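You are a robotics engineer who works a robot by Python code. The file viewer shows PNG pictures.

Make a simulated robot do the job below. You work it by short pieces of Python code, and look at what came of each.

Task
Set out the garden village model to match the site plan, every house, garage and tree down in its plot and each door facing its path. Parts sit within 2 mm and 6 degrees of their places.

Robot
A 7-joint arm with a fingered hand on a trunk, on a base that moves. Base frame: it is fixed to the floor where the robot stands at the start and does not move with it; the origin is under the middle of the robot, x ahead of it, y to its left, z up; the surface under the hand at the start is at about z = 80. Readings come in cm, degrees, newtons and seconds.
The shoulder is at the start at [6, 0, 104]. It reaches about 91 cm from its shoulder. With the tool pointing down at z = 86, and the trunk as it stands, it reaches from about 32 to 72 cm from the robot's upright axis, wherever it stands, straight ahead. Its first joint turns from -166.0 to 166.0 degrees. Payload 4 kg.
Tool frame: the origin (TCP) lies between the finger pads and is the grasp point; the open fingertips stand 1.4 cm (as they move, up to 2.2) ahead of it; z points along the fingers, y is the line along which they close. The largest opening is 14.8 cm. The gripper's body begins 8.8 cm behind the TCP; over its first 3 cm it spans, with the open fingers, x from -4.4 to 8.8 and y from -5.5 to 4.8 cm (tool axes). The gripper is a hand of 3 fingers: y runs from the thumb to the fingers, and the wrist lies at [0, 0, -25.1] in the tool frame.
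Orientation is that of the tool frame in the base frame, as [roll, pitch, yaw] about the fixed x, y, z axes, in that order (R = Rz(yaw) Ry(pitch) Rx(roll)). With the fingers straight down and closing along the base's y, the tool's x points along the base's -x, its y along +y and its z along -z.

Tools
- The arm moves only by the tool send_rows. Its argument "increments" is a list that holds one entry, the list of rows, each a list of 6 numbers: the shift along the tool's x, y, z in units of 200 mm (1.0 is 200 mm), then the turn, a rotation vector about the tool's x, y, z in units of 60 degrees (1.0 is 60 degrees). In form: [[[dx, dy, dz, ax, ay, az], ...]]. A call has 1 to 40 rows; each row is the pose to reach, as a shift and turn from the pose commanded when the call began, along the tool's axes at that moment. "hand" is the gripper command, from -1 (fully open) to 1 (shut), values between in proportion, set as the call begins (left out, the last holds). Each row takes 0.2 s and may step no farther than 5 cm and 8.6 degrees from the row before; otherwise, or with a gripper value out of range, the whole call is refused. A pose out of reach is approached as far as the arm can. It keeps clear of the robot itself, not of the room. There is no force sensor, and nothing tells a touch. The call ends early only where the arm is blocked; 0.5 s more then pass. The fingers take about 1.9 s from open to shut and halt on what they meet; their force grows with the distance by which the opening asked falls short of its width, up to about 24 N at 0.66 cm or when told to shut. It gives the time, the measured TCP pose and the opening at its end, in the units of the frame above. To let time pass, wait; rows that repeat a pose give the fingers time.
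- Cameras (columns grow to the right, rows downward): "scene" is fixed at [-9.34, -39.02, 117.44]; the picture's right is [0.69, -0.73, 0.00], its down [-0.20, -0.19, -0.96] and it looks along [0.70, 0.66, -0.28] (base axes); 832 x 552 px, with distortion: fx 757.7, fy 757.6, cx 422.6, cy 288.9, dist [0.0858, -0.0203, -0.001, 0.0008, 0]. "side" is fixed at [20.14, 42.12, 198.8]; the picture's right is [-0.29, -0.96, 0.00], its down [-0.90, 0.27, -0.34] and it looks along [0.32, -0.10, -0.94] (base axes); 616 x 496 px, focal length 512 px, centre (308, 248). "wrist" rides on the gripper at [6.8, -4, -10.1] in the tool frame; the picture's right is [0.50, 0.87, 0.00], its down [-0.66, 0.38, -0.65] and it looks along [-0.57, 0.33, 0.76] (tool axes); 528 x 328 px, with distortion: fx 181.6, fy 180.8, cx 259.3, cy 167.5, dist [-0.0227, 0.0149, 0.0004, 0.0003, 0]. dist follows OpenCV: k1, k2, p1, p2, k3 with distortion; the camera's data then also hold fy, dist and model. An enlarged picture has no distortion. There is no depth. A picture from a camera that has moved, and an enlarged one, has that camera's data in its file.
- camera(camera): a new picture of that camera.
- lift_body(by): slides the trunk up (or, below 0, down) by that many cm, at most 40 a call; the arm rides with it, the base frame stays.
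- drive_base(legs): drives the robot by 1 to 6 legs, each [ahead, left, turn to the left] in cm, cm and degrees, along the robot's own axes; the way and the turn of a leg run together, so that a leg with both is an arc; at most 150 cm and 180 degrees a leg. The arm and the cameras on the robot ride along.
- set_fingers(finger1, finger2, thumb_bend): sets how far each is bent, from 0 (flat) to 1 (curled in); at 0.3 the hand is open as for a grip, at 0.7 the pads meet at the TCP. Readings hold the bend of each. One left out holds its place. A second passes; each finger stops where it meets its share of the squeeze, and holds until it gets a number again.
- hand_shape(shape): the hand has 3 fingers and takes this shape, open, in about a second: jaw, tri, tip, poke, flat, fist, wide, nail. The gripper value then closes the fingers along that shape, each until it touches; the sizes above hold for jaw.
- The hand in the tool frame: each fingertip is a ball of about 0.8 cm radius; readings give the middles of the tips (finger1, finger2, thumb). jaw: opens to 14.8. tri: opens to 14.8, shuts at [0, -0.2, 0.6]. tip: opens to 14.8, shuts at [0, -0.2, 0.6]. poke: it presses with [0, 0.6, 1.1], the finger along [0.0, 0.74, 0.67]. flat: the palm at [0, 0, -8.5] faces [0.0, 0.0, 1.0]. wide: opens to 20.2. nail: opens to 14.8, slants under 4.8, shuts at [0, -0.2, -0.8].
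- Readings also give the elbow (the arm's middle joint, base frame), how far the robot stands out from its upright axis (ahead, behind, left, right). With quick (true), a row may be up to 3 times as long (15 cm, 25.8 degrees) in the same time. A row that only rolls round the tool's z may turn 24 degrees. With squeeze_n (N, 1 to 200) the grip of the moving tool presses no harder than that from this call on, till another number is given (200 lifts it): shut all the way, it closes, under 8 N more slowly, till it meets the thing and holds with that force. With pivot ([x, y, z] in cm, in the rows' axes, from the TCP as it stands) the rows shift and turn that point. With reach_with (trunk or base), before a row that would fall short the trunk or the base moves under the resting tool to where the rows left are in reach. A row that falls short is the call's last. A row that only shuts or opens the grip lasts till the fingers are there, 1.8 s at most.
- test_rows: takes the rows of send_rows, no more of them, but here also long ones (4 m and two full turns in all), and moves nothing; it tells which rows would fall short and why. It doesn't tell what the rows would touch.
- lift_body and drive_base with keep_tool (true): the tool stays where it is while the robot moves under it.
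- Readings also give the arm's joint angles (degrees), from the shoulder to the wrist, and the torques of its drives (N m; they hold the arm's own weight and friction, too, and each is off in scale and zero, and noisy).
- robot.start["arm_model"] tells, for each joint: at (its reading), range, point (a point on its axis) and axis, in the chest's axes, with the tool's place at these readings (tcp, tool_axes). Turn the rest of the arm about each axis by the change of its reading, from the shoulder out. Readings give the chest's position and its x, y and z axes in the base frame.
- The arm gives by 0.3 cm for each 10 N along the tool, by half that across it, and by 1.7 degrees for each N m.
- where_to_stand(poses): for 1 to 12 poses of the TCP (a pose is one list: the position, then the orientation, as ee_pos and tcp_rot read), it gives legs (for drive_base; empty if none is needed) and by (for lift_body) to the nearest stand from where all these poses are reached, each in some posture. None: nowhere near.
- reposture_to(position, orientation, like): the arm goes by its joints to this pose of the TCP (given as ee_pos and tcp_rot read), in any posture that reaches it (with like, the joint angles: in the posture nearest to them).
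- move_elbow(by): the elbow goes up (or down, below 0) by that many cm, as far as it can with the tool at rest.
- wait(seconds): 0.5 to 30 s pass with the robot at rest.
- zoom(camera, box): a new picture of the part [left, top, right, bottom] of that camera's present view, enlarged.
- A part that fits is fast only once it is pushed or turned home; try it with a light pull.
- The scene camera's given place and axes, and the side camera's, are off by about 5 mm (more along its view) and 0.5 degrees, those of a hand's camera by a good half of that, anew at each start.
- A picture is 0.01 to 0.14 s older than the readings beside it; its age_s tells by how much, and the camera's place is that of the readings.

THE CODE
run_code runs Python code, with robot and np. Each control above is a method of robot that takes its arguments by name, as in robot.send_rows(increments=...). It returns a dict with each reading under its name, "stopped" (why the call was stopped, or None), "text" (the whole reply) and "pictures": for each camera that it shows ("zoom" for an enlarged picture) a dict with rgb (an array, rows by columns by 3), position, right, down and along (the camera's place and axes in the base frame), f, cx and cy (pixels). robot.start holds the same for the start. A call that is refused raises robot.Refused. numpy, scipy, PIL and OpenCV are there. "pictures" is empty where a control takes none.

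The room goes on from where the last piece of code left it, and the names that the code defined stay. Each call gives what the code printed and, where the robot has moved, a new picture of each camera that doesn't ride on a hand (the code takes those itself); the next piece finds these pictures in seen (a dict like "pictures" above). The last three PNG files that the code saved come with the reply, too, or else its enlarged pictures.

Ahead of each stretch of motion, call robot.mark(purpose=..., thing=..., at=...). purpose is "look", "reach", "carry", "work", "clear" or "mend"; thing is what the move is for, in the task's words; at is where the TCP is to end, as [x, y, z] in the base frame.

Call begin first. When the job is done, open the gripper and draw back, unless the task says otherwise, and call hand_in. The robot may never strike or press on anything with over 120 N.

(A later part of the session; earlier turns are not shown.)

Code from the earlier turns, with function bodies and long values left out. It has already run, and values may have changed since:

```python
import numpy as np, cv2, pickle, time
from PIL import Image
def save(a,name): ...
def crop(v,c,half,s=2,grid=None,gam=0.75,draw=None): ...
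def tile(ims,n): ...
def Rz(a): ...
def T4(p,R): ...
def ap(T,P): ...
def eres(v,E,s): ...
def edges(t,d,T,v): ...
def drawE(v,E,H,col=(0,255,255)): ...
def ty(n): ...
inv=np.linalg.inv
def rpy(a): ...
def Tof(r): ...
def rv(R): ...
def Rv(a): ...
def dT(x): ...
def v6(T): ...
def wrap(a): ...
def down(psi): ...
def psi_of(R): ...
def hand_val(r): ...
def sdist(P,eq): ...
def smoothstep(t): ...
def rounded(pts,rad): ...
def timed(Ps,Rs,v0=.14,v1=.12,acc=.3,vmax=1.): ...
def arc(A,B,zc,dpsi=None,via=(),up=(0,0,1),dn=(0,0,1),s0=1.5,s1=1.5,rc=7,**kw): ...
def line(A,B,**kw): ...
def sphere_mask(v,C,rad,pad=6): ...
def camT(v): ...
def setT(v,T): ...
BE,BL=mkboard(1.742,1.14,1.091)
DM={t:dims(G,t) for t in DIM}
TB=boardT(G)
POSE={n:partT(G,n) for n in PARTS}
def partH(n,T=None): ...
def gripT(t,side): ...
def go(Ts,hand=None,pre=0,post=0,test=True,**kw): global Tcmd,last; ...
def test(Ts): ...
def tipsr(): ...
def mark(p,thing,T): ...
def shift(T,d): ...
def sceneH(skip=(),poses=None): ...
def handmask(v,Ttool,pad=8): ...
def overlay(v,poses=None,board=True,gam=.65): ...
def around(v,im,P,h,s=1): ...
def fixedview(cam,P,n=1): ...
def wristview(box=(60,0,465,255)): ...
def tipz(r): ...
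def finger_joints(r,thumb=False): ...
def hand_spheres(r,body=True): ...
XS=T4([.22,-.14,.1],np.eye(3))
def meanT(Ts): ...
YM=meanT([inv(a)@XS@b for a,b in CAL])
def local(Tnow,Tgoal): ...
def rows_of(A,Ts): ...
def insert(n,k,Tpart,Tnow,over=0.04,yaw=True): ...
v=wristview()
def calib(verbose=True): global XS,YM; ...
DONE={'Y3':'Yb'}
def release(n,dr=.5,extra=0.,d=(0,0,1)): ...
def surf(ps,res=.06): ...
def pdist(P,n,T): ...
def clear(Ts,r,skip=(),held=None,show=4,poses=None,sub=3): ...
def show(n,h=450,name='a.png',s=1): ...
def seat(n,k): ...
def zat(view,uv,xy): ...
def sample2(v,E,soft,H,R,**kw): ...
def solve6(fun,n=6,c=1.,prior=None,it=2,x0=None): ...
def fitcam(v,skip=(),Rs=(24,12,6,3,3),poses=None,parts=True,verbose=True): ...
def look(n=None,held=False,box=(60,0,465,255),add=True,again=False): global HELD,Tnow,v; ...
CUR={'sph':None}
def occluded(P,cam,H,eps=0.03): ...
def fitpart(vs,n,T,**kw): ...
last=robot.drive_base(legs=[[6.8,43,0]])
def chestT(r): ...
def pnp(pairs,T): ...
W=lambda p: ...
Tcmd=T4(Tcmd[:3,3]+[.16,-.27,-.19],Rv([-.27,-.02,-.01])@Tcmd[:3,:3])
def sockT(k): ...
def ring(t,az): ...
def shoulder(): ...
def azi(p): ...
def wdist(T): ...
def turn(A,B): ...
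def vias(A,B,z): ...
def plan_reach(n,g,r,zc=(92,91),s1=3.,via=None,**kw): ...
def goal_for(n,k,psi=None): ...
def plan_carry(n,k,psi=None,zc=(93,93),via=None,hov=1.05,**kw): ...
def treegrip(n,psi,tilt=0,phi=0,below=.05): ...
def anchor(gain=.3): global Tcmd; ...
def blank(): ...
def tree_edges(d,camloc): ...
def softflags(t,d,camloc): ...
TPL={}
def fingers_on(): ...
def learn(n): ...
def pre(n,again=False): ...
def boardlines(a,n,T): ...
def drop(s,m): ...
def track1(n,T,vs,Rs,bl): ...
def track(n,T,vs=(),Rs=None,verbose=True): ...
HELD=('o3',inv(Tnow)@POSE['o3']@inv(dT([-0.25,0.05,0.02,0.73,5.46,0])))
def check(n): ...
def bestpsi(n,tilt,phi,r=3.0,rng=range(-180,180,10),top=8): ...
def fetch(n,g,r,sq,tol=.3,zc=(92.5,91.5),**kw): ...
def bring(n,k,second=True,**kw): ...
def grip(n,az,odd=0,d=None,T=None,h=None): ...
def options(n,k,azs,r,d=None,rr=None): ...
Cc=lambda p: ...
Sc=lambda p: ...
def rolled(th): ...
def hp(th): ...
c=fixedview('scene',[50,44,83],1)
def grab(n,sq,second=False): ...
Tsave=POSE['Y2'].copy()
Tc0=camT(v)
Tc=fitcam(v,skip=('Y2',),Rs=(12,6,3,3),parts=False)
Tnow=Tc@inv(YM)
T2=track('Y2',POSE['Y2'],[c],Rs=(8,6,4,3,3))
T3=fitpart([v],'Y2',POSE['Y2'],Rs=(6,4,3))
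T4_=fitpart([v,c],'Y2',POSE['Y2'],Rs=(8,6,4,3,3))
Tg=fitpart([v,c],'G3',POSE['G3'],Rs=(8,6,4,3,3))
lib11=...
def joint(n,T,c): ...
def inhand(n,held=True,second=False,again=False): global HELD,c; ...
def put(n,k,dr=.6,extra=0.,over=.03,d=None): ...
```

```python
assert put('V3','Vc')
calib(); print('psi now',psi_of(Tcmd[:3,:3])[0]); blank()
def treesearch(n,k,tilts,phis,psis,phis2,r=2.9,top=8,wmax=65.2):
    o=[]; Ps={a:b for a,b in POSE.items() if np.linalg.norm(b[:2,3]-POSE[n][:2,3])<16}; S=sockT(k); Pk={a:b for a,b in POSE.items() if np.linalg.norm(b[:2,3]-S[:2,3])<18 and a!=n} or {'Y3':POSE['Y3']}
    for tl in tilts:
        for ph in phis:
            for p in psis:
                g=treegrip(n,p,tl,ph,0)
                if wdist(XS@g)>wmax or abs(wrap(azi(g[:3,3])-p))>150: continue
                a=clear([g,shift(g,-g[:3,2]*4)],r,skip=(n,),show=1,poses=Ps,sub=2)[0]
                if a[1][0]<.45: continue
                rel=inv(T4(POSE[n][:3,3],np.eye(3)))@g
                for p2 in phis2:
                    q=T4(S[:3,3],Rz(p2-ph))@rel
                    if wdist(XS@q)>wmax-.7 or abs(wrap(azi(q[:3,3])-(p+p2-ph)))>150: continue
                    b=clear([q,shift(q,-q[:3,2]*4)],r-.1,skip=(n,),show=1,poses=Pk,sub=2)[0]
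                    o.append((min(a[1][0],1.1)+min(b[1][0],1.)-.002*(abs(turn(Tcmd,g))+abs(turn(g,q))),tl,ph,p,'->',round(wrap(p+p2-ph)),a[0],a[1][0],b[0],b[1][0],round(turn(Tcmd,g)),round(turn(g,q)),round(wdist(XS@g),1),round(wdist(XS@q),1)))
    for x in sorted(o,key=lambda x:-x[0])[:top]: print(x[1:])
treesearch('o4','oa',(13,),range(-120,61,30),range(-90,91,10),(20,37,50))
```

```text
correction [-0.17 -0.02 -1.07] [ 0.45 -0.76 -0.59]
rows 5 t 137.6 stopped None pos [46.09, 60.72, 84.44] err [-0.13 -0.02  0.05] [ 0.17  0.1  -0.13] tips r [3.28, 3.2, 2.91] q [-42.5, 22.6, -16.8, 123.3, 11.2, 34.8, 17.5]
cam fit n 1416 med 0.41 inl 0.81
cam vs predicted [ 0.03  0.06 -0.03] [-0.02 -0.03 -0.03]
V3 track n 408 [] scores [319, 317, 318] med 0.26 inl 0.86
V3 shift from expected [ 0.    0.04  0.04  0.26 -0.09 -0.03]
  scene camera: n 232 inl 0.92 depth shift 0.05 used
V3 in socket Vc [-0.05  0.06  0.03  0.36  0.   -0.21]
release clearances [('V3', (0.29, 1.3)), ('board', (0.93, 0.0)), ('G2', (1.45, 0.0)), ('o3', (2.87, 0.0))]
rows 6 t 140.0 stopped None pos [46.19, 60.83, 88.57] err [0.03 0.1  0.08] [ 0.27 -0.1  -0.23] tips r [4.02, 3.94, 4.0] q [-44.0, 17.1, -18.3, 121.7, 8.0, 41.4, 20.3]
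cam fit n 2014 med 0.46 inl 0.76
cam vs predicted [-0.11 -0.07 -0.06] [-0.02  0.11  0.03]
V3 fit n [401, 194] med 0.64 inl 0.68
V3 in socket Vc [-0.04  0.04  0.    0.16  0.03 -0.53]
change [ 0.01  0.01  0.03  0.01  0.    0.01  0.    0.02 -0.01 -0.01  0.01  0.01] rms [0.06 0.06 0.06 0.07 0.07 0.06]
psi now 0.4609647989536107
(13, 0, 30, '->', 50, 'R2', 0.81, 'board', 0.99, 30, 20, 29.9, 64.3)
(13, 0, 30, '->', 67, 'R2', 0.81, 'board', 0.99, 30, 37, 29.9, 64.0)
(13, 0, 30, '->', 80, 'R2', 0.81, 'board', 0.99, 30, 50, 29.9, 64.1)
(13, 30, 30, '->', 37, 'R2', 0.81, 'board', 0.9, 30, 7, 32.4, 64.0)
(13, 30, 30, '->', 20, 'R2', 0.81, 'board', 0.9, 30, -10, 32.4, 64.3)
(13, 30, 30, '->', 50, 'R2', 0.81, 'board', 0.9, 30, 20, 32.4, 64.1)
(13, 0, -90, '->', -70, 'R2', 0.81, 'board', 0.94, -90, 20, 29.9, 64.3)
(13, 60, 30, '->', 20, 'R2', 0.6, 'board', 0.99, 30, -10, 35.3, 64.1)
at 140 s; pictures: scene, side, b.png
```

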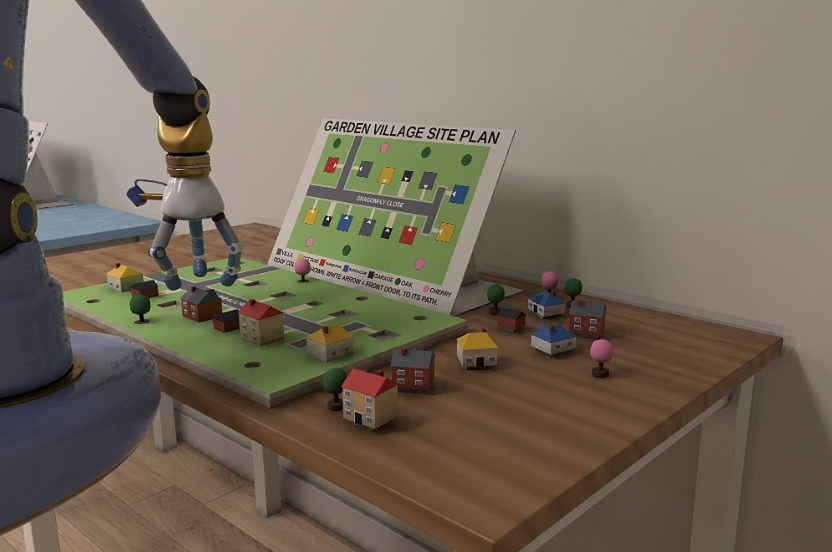

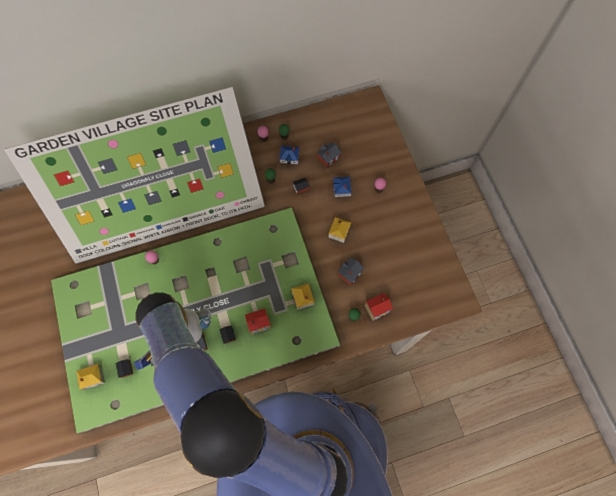

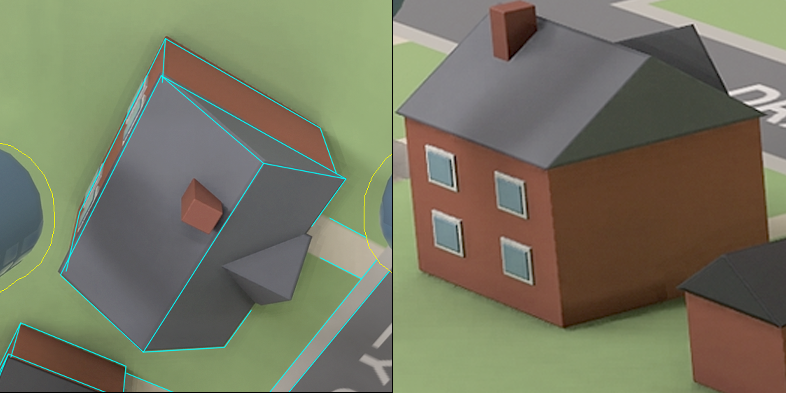

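```python
g=treegrip('o4',30,13,30,below=0)
fetch('o4',g,2.9,5,zc=(94,92.5),dn=-g[:3,2])
assert np.linalg.norm(ap(HELD[1],[0,0,3.215])-[0,0,.5])<.35
bring('o4','oa',psi=37,zc=(94.5,93.5))
```

```text
reach o4 rows 18 turn 29 wrist 32.4 [('R2', (0.62, 16.7)), ('o4', (0.65, 18.0)), ('board', (1.0, 18.0)), ('V3', (1.31, 0.0)), ('V2', (2.55, 16.3)), ('Y3', (2.64, 17.7))] every row is in reach
rows 18 t 144.0 stopped None pos [41.3, 24.06, 83.85] err [-0.11 -0.1   0.05] [-0.35  0.01  0.06] tips r [2.78, 2.84, 2.78] q [7.8, 21.5, -38.5, 134.2, 48.7, 34.8, -115.9]
cam fit n 1056 med 0.33 inl 0.79
cam vs predicted [ 0.05  0.05 -0.03] [0.13 0.07 0.05]
o4 fit n [156] med 0.74 inl 0.56
o4 on the table, shift [ 0. -0.  0.]
learned 273 edge points
tool against the grip pose [ 0.01 -0.06 -0.02  0.17 -0.12 -0.14]
rows 1 t 145.0 stopped None pos [41.31, 24.05, 83.84] err [-0.06 -0.08  0.02] [-0.24  0.    0.04] tips r [2.07, 2.06, 2.01] q [7.8, 21.5, -38.5, 134.3, 48.8, 34.7, -116.0]
cam fit n 961 med 0.31 inl 0.8
cam vs predicted [ 0.04  0.09 -0.04] [ 0.09 -0.01 -0.  ]
o4 track n 205 [] scores [76, 174, 175] med 0.22 inl 0.94
o4 shift from expected [ 0.17  0.07  0.12  1.55 -3.05  0.  ]
  tips in its frame [[-0.14, 2.05, 3.32], [1.69, -1.06, 3.34], [-1.79, -1.0, 2.85]]
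carry o4 oa rows 25 turn 7 wrist 65.6 [('R2', (0.61, 0.0)), ('R2*', (1.97, 1.3)), ('V2', (2.5, 0.0)), ('Y3', (2.63, 0.3)), ('Y3*', (3.5, 2.0)), ('R1*', (3.52, 9.3))] every row is in reach
  at release [('board', (0.95, 0.0)), ('foot', (3.06, 0.0)), ('sign', (3.49, 0.0)), ('Y2', (9.04, 0.0))]
rows 25 t 150.5 stopped None pos [67.85, 85.02, 85.92] err [-0.12 -0.1   0.  ] [ 0.31  0.16 -0.03] tips r [2.02, 2.09, 1.87] q [-42.3, 69.1, -19.4, 32.3, 19.4, 70.7, -5.1]
cam fit n 922 med 0.54 inl 0.82
cam vs predicted [0.03 0.   0.06] [-0.04 -0.17 -0.01]
o4 track n 200 [] scores [162, 162, 162] med 0.27 inl 0.93
o4 shift from expected [ 0.05  0.   -0.04  0.45 -0.29  0.  ]
  scene camera: n 94 inl 0.73 depth shift 0.02 used
o4 in socket oa [-0.   -0.08  1.09  0.74 -0.24  0.  ]
at 150 s; pictures: scene, side, a.png
```

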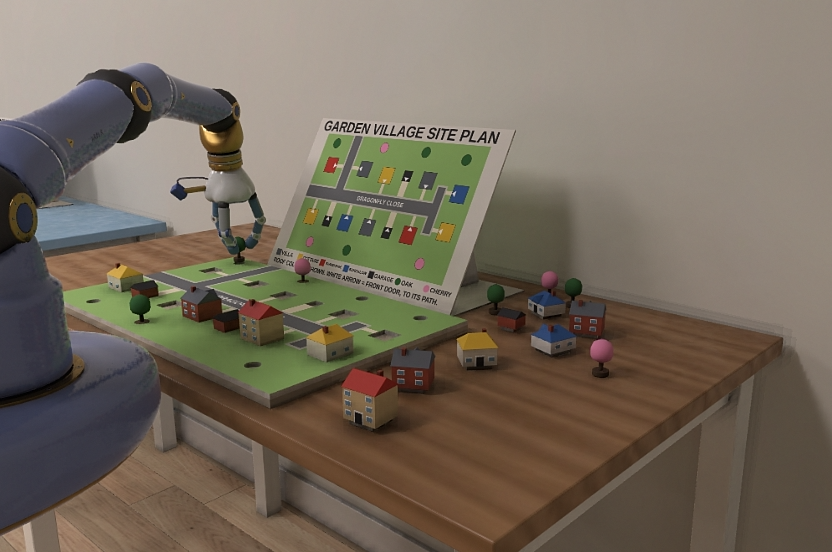

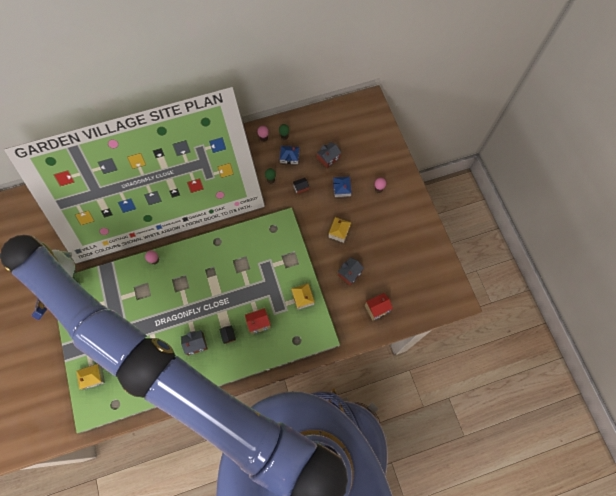

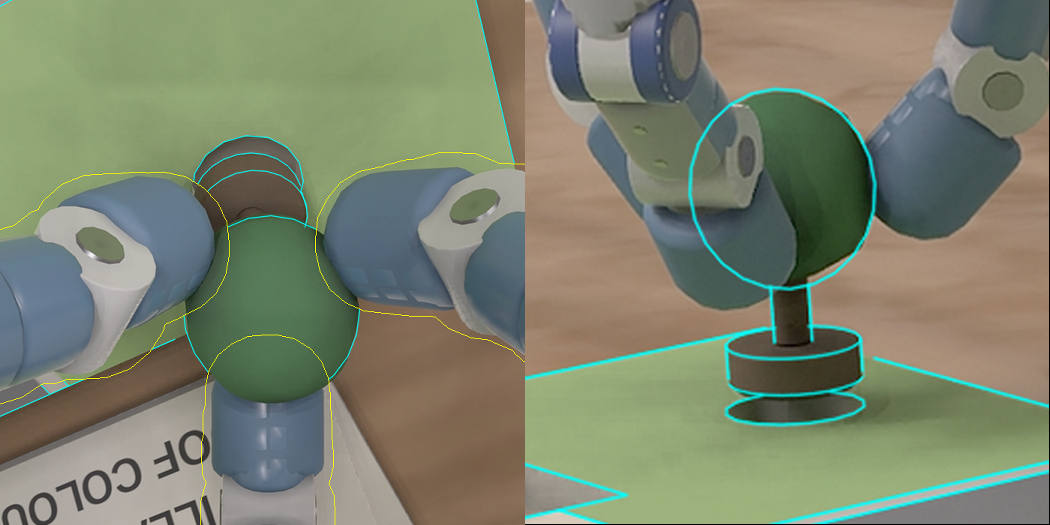

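```python
assert put('o4','oa')
fetch('R2',grip('R2',180,0),4.2,10,zc=(92.5,94))
bring('R2','Ra',zc=(96,92.5))
```

```text
correction [ 0.02  0.13 -1.12] [-0.75  0.23  0.  ]
rows 6 t 151.9 stopped None pos [67.94, 85.31, 84.85] err [-0.01  0.09  0.05] [-0.24 -0.02  0.07] tips r [1.86, 2.04, 1.87] q [-41.8, 72.6, -19.6, 26.8, 19.0, 73.4, -3.8]
cam fit n 883 med 0.51 inl 0.83
cam vs predicted [ 0.01 -0.08  0.09] [ 0.08  0.04 -0.08]
o4 track n 137 [] scores [105, 104, 106] med 0.39 inl 0.91
o4 shift from expected [-0.04  0.    0.03  0.42  0.61 -0.  ]
  scene camera: n 65 inl 0.78 depth shift 0.04 used
o4 in socket oa [ 0.01  0.05 -0.    0.07  0.66 -0.  ]
release clearances [('o4', (0.44, 0.3)), ('board', (0.91, 0.0)), ('foot', (3.04, 0.0)), ('sign', (3.44, 0.0))]
rows 5 t 154.2 stopped None pos [67.59, 84.93, 87.94] err [ 0.03 -0.03  0.14] [-0.24 -0.02  0.07] tips r [2.81, 2.81, 2.8] q [-42.3, 68.8, -19.6, 29.2, 18.5, 74.7, -4.1]
cam fit n 976 med 0.47 inl 0.85
cam vs predicted [-0.04 -0.01 -0.08] [ 0.12  0.05 -0.04]
reach R2 rows 25 turn -29 wrist 38.6 [('R2', (0.58, 23.7)), ('V2', (2.47, 23.0)), ('o4', (2.62, 0.0)), ('R1', (3.67, 13.7)), ('board', (3.77, 0.0)), ('Y3', (3.95, 25.0))] every row is in reach
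rows 25 t 159.6 stopped None pos [42.24, 18.44, 84.05] err [ 0.02 -0.01 -0.05] [ 0.03 -0.12  0.19] tips r [4.2, 4.19, 4.23] q [7.7, 28.4, -38.2, 121.4, 28.0, 39.0, -72.9]
cam fit n 538 med 0.4 inl 0.76
cam vs predicted [0.03 0.09 0.02] [-0.   -0.05 -0.05]
R2 fit n [501] med 0.52 inl 0.71
R2 on the table, shift [-0.    0.    0.06]
learned 553 edge points
tool against the grip pose [ 0.06  0.06  0.03 -0.17  0.   -0.08]
rows 1 t 160.6 stopped None pos [42.24, 18.44, 84.07] err [ 0.01 -0.01 -0.02] [ 0.03 -0.18  0.13] tips r [3.07, 3.22, 3.36] q [7.7, 28.3, -38.2, 121.4, 28.0, 39.0, -72.9]
cam fit n 198 med 0.24 inl 0.95
cam vs predicted [ 0.02  0.07 -0.02] [-0.07  0.01  0.  ]
R2 track n 492 [] scores [441, 440, 441] med 0.15 inl 0.95
R2 shift from expected [-0.06 -0.01  0.08 -0.24  0.9  -0.4 ]
  tips in its frame [[-2.16, -2.76, 3.39], [-2.34, 2.72, 3.54], [2.65, -0.04, 3.49]]
carry R2 Ra rows 25 turn 84 wrist 64.5 [('o4', (1.55, 25.0)), ('V2', (2.47, 0.0)), ('o4*', (3.13, 23.3)), ('R1*', (3.35, 11.0)), ('V2*', (3.5, 2.0)), ('V3*', (3.64, 14.3))] every row is in reach
  at release [('o4', (1.0, 0.0)), ('board', (1.62, 0.0)), ('Y2', (5.14, 0.0)), ('foot', (7.53, 0.0))]
rows 25 t 166.1 stopped None pos [61.33, 84.74, 86.11] err [-0.03 -0.02 -0.09] [ 0.21  0.18 -0.29] tips r [3.16, 3.22, 3.28] q [-43.5, 64.0, -8.4, 40.1, 7.3, 76.4, -53.2]
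cam fit n 1119 med 0.44 inl 0.8
cam vs predicted [0.05 0.07 0.08] [-0.01 -0.08  0.  ]
R2 track n 455 [] scores [236, 344, 342] med 0.31 inl 0.83
R2 shift from expected [-0.02  0.07  0.    0.58 -0.21 -1.3 ]
  scene camera: n 276 inl 0.88 depth shift 0.04 used
R2 in socket Ra [-0.09  0.12  1.02  0.47 -0.02 -1.58]
at 166 s; pictures: scene, side, b.png, a.png
```

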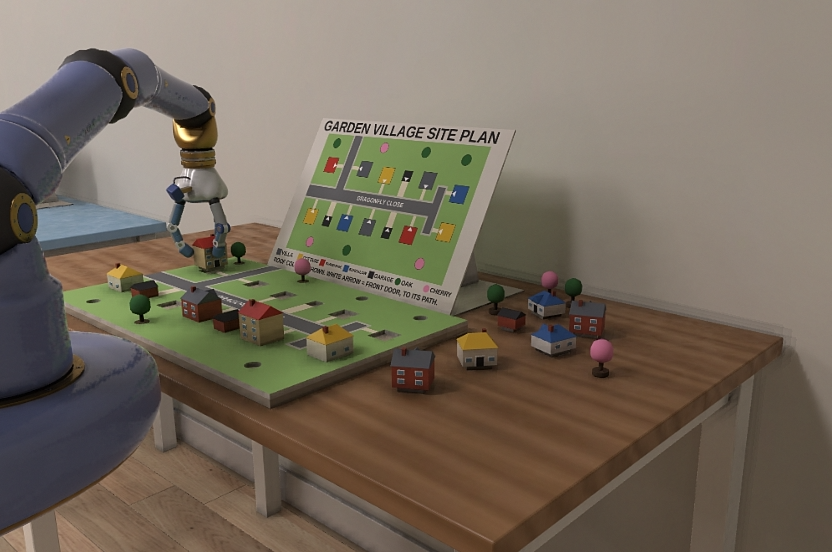

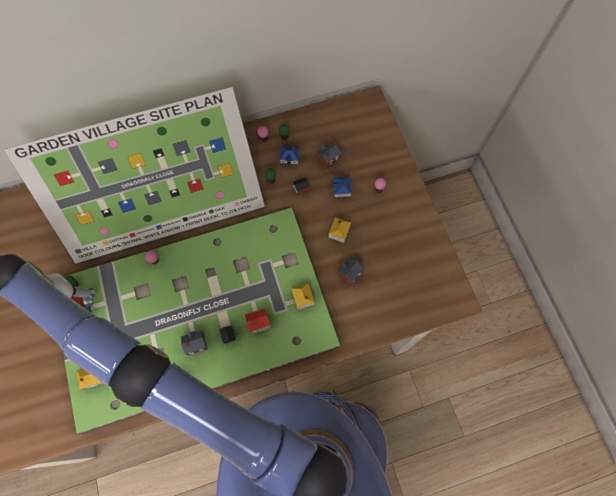

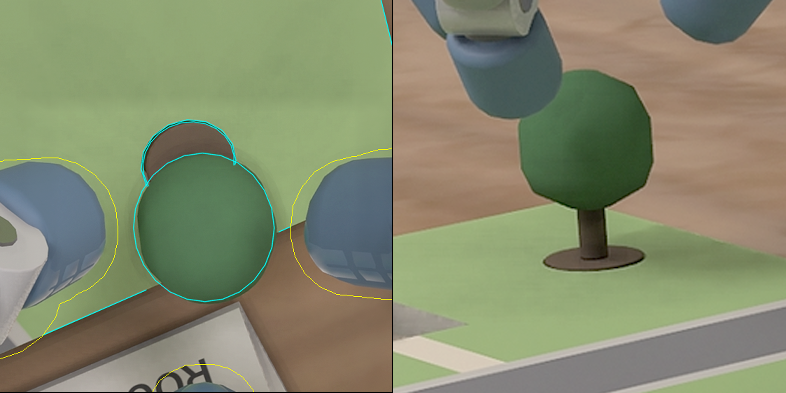

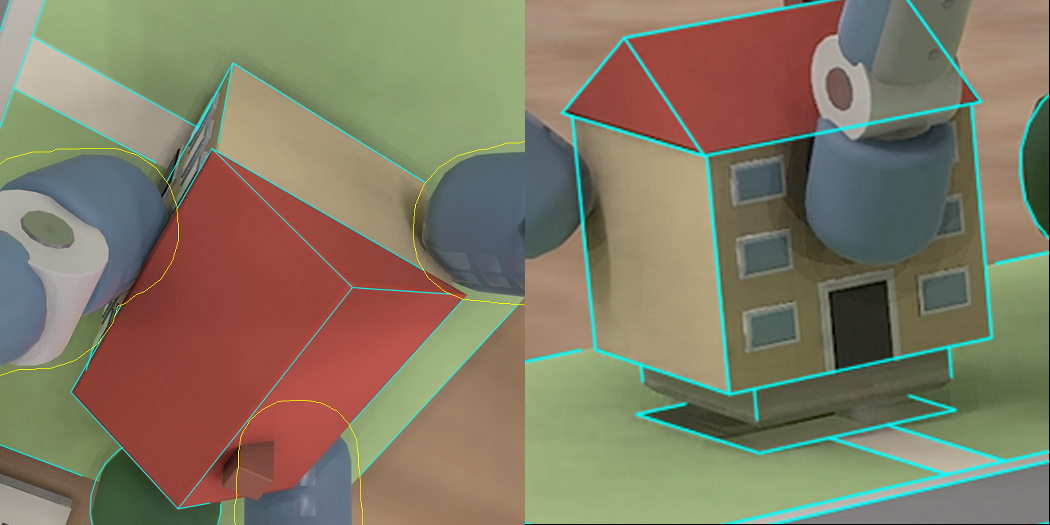

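```python
assert put('R2','Ra',dr=.55)
fetch('V2',grip('V2',0,0),4.2,10,zc=(94,93))
bring('V2','Va',zc=(94,94))
```

```text
correction [-0.1  -0.1  -1.05] [0.01 0.47 1.58]
rows 5 t 167.3 stopped None pos [61.45, 84.73, 85.17] err [0.21 0.07 0.05] [-0.07 -0.25  0.22] tips r [3.16, 3.22, 3.28] q [-43.4, 64.8, -8.0, 40.3, 6.9, 75.8, -55.0]
cam fit n 1121 med 0.45 inl 0.77
cam vs predicted [-0.1  -0.01  0.04] [-0.03  0.12 -0.13]
R2 track n 449 [] scores [336, 335, 335] med 0.31 inl 0.83
R2 shift from expected [ 0.01 -0.03  0.04 -0.15  0.   -0.21]
  scene camera: n 256 inl 0.86 depth shift 0.03 used
R2 in socket Ra [ 0.04  0.04  0.03  0.03 -0.23  0.09]
release clearances [('R2', (0.2, 1.7)), ('o4', (1.11, 0.0)), ('board', (1.61, 0.0)), ('Y2', (5.05, 0.0))]
rows 6 t 169.8 stopped None pos [61.32, 84.72, 89.58] err [0.06 0.02 0.16] [-0.07 -0.25  0.22] tips r [4.06, 4.04, 3.98] q [-43.1, 63.1, -7.8, 35.7, 6.5, 81.9, -54.6]
cam fit n 1392 med 0.45 inl 0.75
cam vs predicted [-0.01  0.04 -0.03] [-0.01  0.02 -0.1 ]
R2 fit n [431, 192] med 0.46 inl 0.8
R2 in socket Ra [ 0.02  0.04  0.01 -0.01  0.18  0.03]
reach V2 rows 23 turn -61 wrist 45.0 [('V2', (0.59, 22.0)), ('board', (1.46, 23.0)), ('Y1', (1.82, 23.0)), ('R2', (2.09, 0.0)), ('Y3', (2.63, 21.7)), ('o4', (3.21, 0.0))] every row is in reach
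rows 23 t 174.8 stopped None pos [52.29, 21.99, 83.19] err [ 0.03 -0.04 -0.11] [-0.02 -0.15  0.03] tips r [4.15, 4.14, 4.23] q [5.8, 35.1, -28.5, 107.5, 23.6, 43.2, -79.6]
cam fit n 825 med 0.49 inl 0.76
cam vs predicted [0.04 0.06 0.11] [-0.02 -0.03 -0.01]
V2 fit n [466] med 0.58 inl 0.67
V2 on the table, shift [ 0.   -0.    0.32]
learned 515 edge points
tool against the grip pose [-0.02  0.06 -0.01 -0.13 -0.13  0.31]
rows 1 t 175.8 stopped None pos [52.26, 22.04, 83.14] err [-0.01  0.02 -0.13] [-0.01 -0.11  0.02] tips r [3.1, 3.33, 3.19] q [5.8, 35.0, -28.5, 107.7, 23.7, 43.0, -79.6]
cam fit n 520 med 0.37 inl 0.78
cam vs predicted [-0.01  0.07  0.12] [-0.01 -0.05  0.01]
V2 track n 450 [] scores [275, 389, 387] med 0.19 inl 0.94
V2 shift from expected [ 0.09  0.04  0.04  0.84 -0.25 -0.07]
  tips in its frame [[2.22, 2.72, 2.62], [2.18, -2.87, 2.66], [-2.58, 0.07, 2.67]]
carry V2 Va rows 21 turn 59 wrist 56.1 [('Y1', (2.33, 0.0)), ('Y3', (2.67, 0.7)), ('Y1*', (3.5, 1.3)), ('Y3*', (3.51, 0.0)), ('c3*', (3.51, 19.3)), ('R2*', (3.57, 21.0))] every row is in reach
  at release [('board', (0.87, 0.0)), ('R2', (2.79, 0.0)), ('c3', (4.14, 0.0)), ('Y2', (5.85, 0.0))]
rows 21 t 180.5 stopped None pos [61.56, 70.7, 85.35] err [-0.06  0.04 -0.12] [-0.19  0.06  0.16] tips r [3.08, 3.29, 3.19] q [-36.6, 46.2, -11.3, 76.9, 8.8, 57.2, -66.8]
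cam fit n 1311 med 0.4 inl 0.81
cam vs predicted [0.05 0.01 0.06] [-0.02 -0.07 -0.09]
V2 track n 424 [] scores [344, 345, 271] med 0.19 inl 0.87
V2 shift from expected [ 0.02 -0.02  0.02 -0.22 -0.34 -0.24]
  scene camera: n 241 inl 0.85 depth shift 0.02 used
V2 in socket Va [ 0.04 -0.05  1.   -0.2  -0.14 -0.17]
at 180 s; pictures: scene, side, b.png, a.png
```

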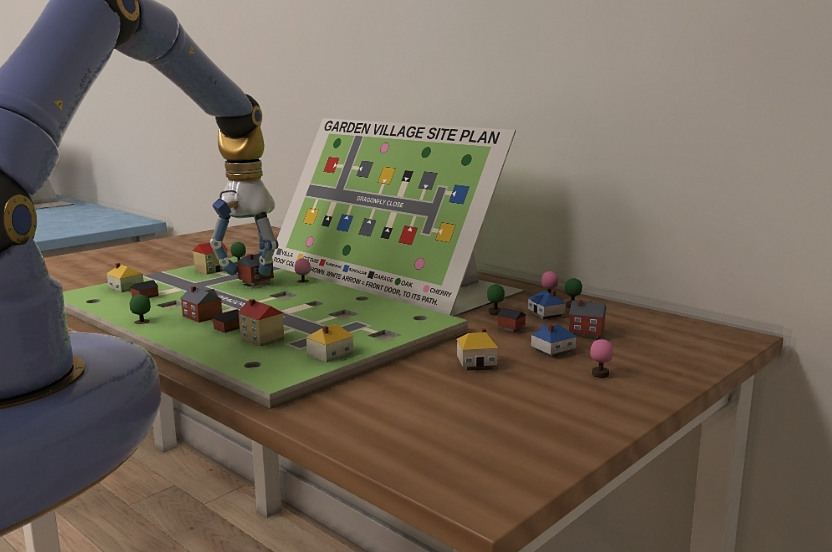

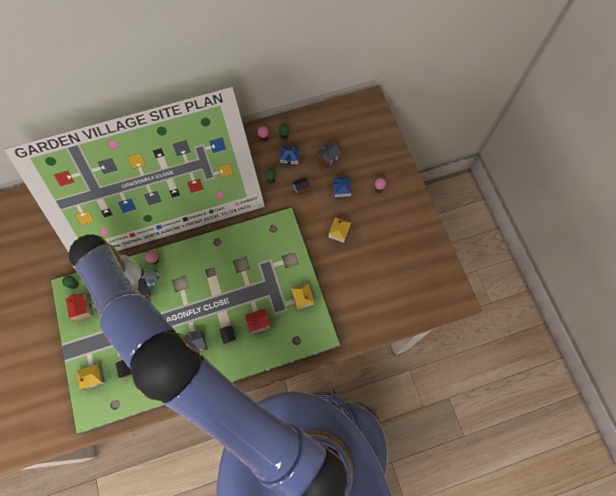

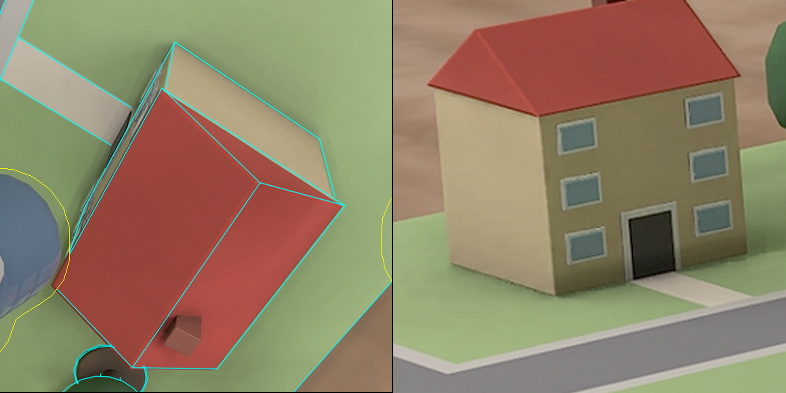

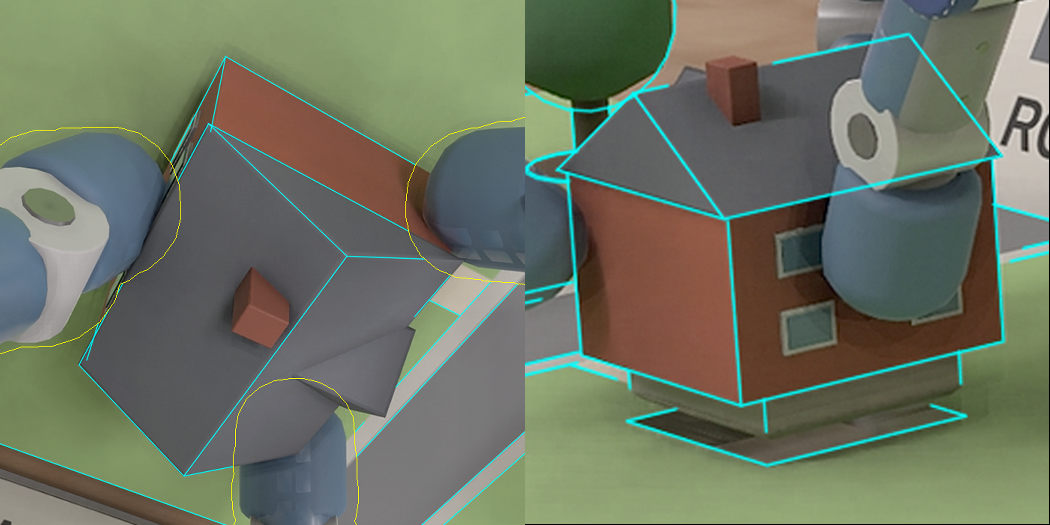

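```python
assert put('V2','Va',extra=1.5)
Tend=shift(inv(XS)@Tcmd,[1.7,-16,0]); print(clear([inv(XS)@Tcmd,Tend],4.06,skip=('table',),sub=12))
before=last; e0=Tof(last); robot.mark(purpose='reach',thing='garage',at=[77.0,26.5,82.4])
last=robot.drive_base(legs=[[1.7,-16,0]]); print({k:last[k] for k in ('stopped','ee_pos','tcp_rot','robot x, y, heading','chest position','chest axes')})
Tcmd=chestT(last)@inv(chestT(before))@Tcmd; print(Tof(last)[:3,3]-Tcmd[:3,3]); anchor(.7)
look(); s=fixedview('side',[31,30,82],1); save(s.rgb,'a.png')
```

```text
correction [-0.04 -0.03 -1.03] [-0.14  0.2   0.17]
rows 5 t 181.7 stopped None pos [61.67, 70.62, 84.48] err [ 0.11 -0.02  0.08] [ 0.01 -0.16 -0.06] tips r [3.08, 3.29, 3.19] q [-36.4, 46.9, -11.1, 77.3, 8.9, 56.0, -66.9]
cam fit n 1314 med 0.42 inl 0.78
cam vs predicted [-0.04  0.05 -0.05] [-0.02 -0.04 -0.08]
V2 track n 426 [] scores [330, 266, 260] med 0.29 inl 0.85
V2 shift from expected [-0.    0.02  0.02  0.13 -0.07  0.2 ]
  scene camera: n 235 inl 0.79 depth shift 0.02 used
V2 in socket Va [ 0.   -0.04  0.01 -0.04 -0.15  0.02]
release clearances [('V2', (0.27, 1.0)), ('board', (0.86, 0.0)), ('R2', (2.79, 0.0)), ('c3', (4.15, 0.0))]
rows 6 t 184.2 stopped None pos [61.57, 70.8, 90.08] err [0.08 0.13 0.08] [ 0.11 -0.26 -0.06] tips r [3.99, 3.98, 3.99] q [-36.5, 42.3, -11.2, 75.0, 7.6, 62.8, -66.1]
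cam fit n 1682 med 0.41 inl 0.79
cam vs predicted [-0.05 -0.11 -0.01] [-0.05 -0.14 -0.11]
V2 fit n [380, 182] med 0.64 inl 0.69
V2 in socket Va [ 0.01 -0.03  0.02 -0.03 -0.48  0.18]
[('V2', (2.36, 0.2)), ('c3', (3.01, 0.5)), ('board', (6.48, 0.0)), ('R2', (7.31, 0.0))]
{'stopped': None, 'ee_pos': [63.33, 54.45, 90.15], 'tcp_rot': [-179.8, 0.9, -178.9], 'robot x, y, heading': [8.44, 27.07, 0.1], 'chest position': [8.6, 26.82, 103.85], 'chest axes': [[1.0, 0.0033, -0.0001], [-0.0033, 1.0, 0.0001], [0.0001, -0.0001, 1.0]]}
[ 0.   -0.03  0.16]
cam fit n 1359 med 0.38 inl 0.88
cam vs predicted [-0.11  0.15 -0.09] [-0.11 -0.03 -0.04]
at 186 s; pictures: scene, side, b.png, a.png
```

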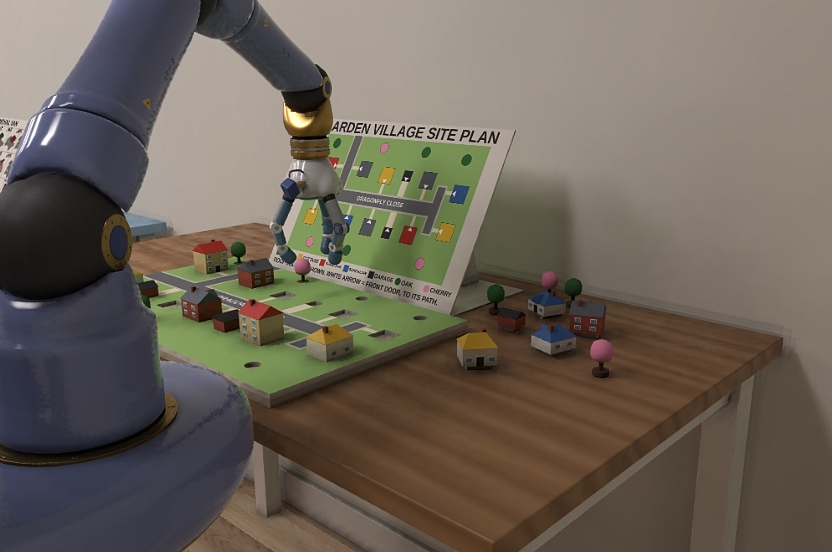

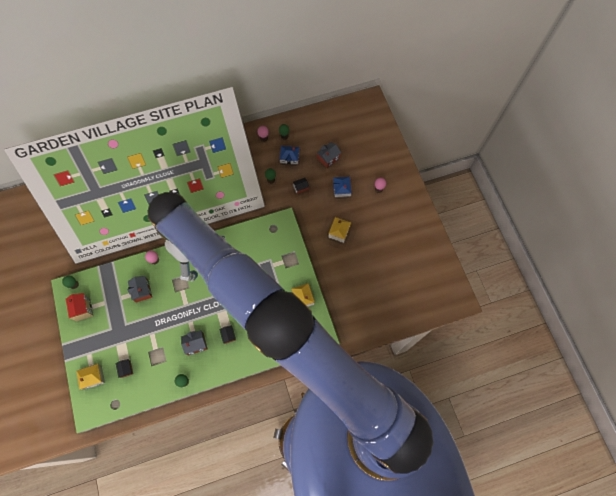

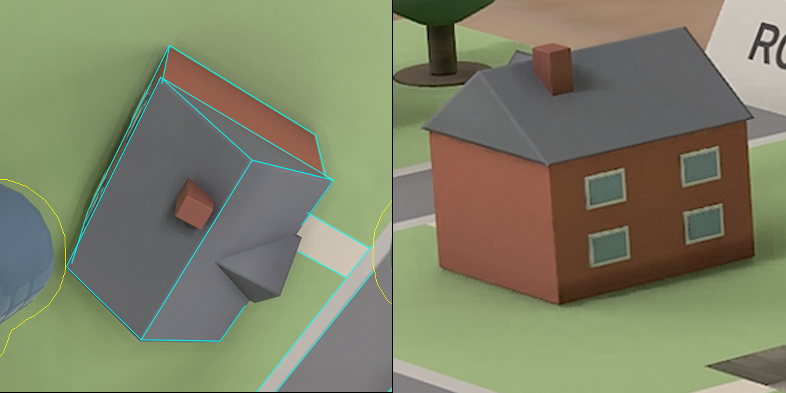

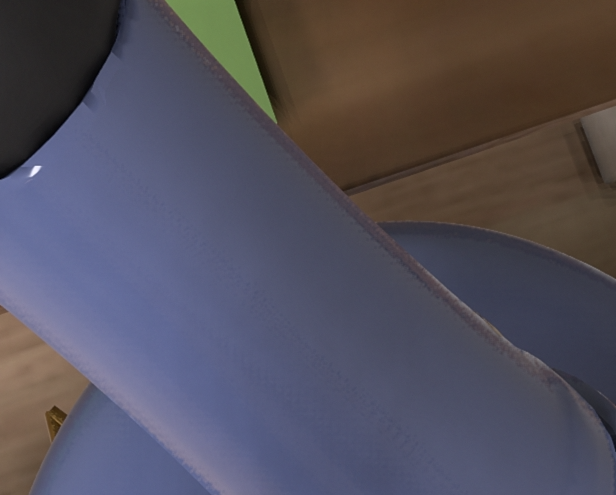

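```python
options('G1','Ga',(0,),3.3,d=-.62)
fetch('G1',grip('G1',0,-1,d=-.62,h=1.8),3.3,10,zc=(91,91))
Image.open('a.png').save('b.png')
bring('G1','Ga',zc=(89.5,89.5))
```

```text
psi now 91
G1 Ga 0 0 q7 -96 -152 turns 4 86 wrist 62.9 54.8 [] []
G1 Ga 0 1 q7 144 88 turns -236 86 wrist 62.9 54.8 [] []
G1 Ga 0 -1 q7 24 -32 turns -116 86 wrist 62.9 54.8 [] []
reach G1 rows 23 turn -116 wrist 62.9 [('G1', (0.5, 22.3)), ('board', (1.86, 23.0)), ('o2', (2.19, 23.0)), ('B1', (2.27, 21.3)), ('B2', (2.31, 23.0)), ('V1', (2.36, 20.7))] every row is in reach
rows 23 t 190.7 stopped None pos [77.19, 25.72, 82.34] err [-0.16  0.13 -0.05] [-0.13  0.16 -0.01] tips r [3.31, 3.27, 3.39] q [-11.3, 65.4, -31.6, 50.2, 30.2, 71.0, 11.7]
cam fit n 1174 med 0.64 inl 0.66
cam vs predicted [0.03 0.04 0.05] [-0.01  0.03  0.  ]
G1 fit n [290] med 0.6 inl 0.55
G1 on the table, shift [0.05 0.01 0.38]
learned 356 edge points
tool against the grip pose [ 0.06 -0.17 -0.    0.11 -0.21  0.39]
rows 1 t 191.8 stopped None pos [77.2, 25.73, 82.33] err [-0.1   0.1  -0.05] [ 0.    0.07 -0.01] tips r [2.28, 1.9, 2.18] q [-11.4, 65.4, -31.6, 50.2, 30.2, 70.9, 11.7]
cam fit n 1099 med 0.57 inl 0.71
cam vs predicted [0.03 0.06 0.02] [-0.09  0.    0.01]
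G1 track n 347 [] scores [198, 204, 267] med 0.29 inl 0.84
G1 shift from expected [-0.23  0.09  0.17  0.26  3.72 -1.9 ]
  tips in its frame [[0.78, -1.97, 1.78], [-2.26, 0.05, 1.67], [0.6, 1.97, 1.74]]
carry G1 Ga rows 20 turn 88 wrist 55.9 [('V1', (2.29, 0.7)), ('B1', (2.45, 2.0)), ('B2', (2.46, 1.0)), ('o2', (2.65, 0.0)), ('sign', (3.1, 5.7)), ('B1*', (3.5, 1.0))] every row is in reach
  at release [('board', (-0.33, 0.0)), ('R1', (3.83, 0.0)), ('V2', (4.26, 0.0)), ('V3', (4.52, 0.0))]
rows 20 t 196.9 stopped None pos [61.96, 53.51, 84.51] err [ 0.03 -0.04  0.09] [-0.17 -0.05 -0.02] tips r [2.22, 1.9, 2.18] q [-37.5, 47.1, -14.8, 77.7, 14.2, 60.2, -42.9]
cam fit n 1515 med 0.34 inl 0.82
cam vs predicted [-0.09  0.08 -0.15] [ 0.04 -0.03 -0.09]
G1 track n 309 [] scores [221, 219, 219] med 0.42 inl 0.83
G1 shift from expected [ 0.1  -0.04 -0.   -1.02 -1.35  1.81]
  scene camera: n 153 inl 0.38 depth shift 0.05 not used
G1 in socket Ga [ 0.15 -0.08  0.99 -0.9  -1.29  1.71]
at 197 s; pictures: scene, side, b.png, a.png
```

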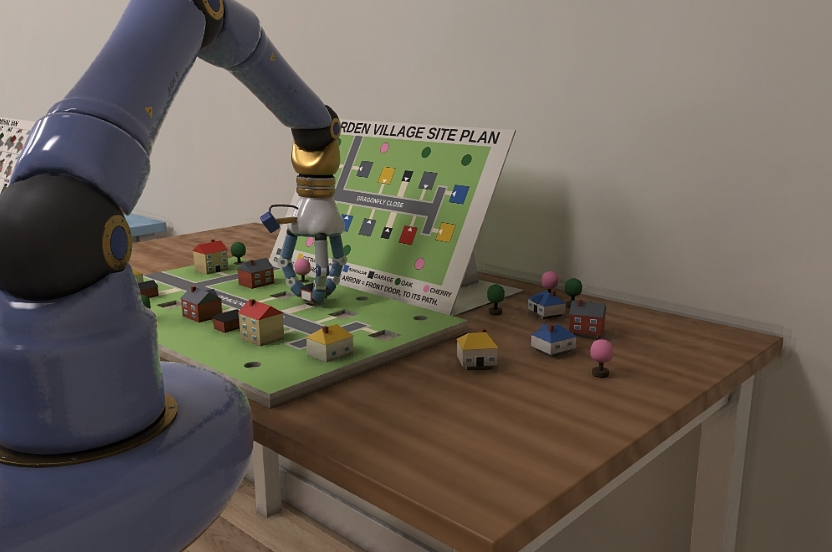

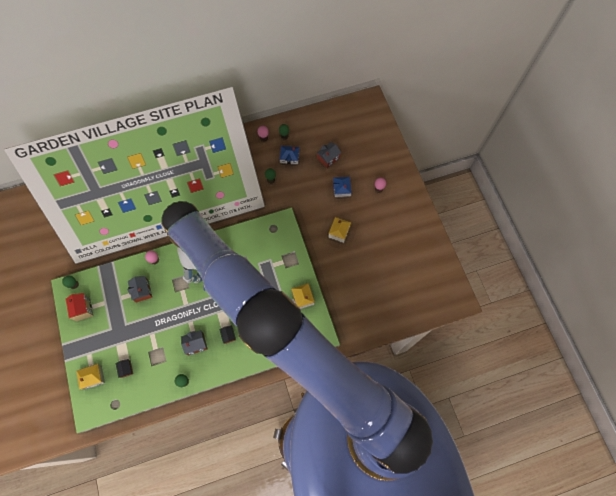

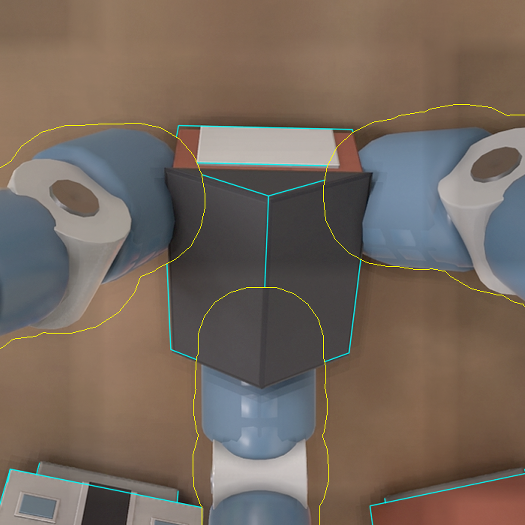

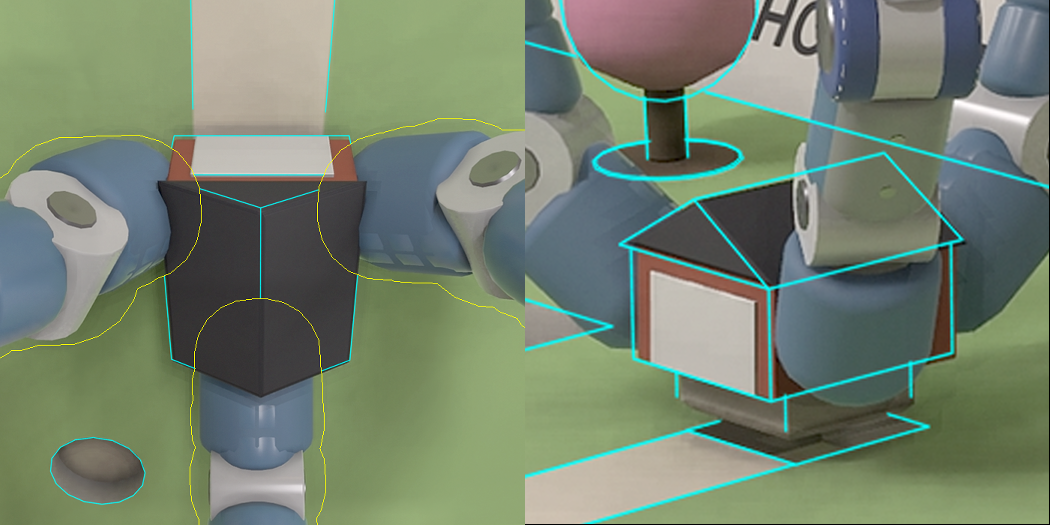

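```python
T=POSE['G1']; d=DM['G']; pc=T[:3,3]+[0,0,2]
W=lambda p:(np.array(p)+np.round((v.proj(pc)-350)*.75))/.75
Cc=lambda p:(np.array(p)-[525,0]+np.round((c.proj(pc)-131)*2))/2
pairs=[(v,[d['ex'],d['ey'],d['he']],W((158,181))),(v,[d['ex'],-d['ey'],d['he']],W((367,181))),(v,[-d['rl'],0,d['hr']],W((261,397))),(v,[-d['ex'],d['ey'],d['he']],W((171,359))),(v,[-d['ex'],-d['ey'],d['he']],W((350,361))),
(c,[d['ex'],-d['ey'],d['he']],Cc((623,249))),(c,[d['ex'],d['ey'],d['he']],Cc((771,292))),(c,[d['wx'],d['wy'],.7],Cc((774,404))),(c,[-d['wx'],d['wy'],.7],Cc((956,358)))]
T1=pnp(pairs,T); print(v6(inv(sockT('Ga'))@T1))
T2=fitpart([v,c],'G1',T1,Rs=(4,3,3,2)); print(v6(inv(sockT('Ga'))@T2))
POSE['G1']=T2; HELD=('G1',inv(Tnow)@T2)
save(tile([crop(v,v.proj(pc),190,2,gam=.6,draw=drawE(v,edges('G',d,T2,v),sceneH())),crop(c,c.proj(pc),95,4,gam=.6,draw=drawE(c,edges('G',d,T2,c),sceneH()))],2),'a.png')
```

```text
pnp residual [ 0.4 -1.2  0.1 -0.3 -0.5 -1.7  2.2  1.5 -1.6  0.3  1.1 -1.4  1.2 -1.   0.3 -0.6  0.4  0.2]
[ 0.06 -0.1   0.9  -0.58 -2.23  1.4 ]
G1 fit n [248, 85] med 0.5 inl 0.81
[ 0.07 -0.06  0.94  0.35 -2.12  1.26]
at 197 s; pictures: a.png
```

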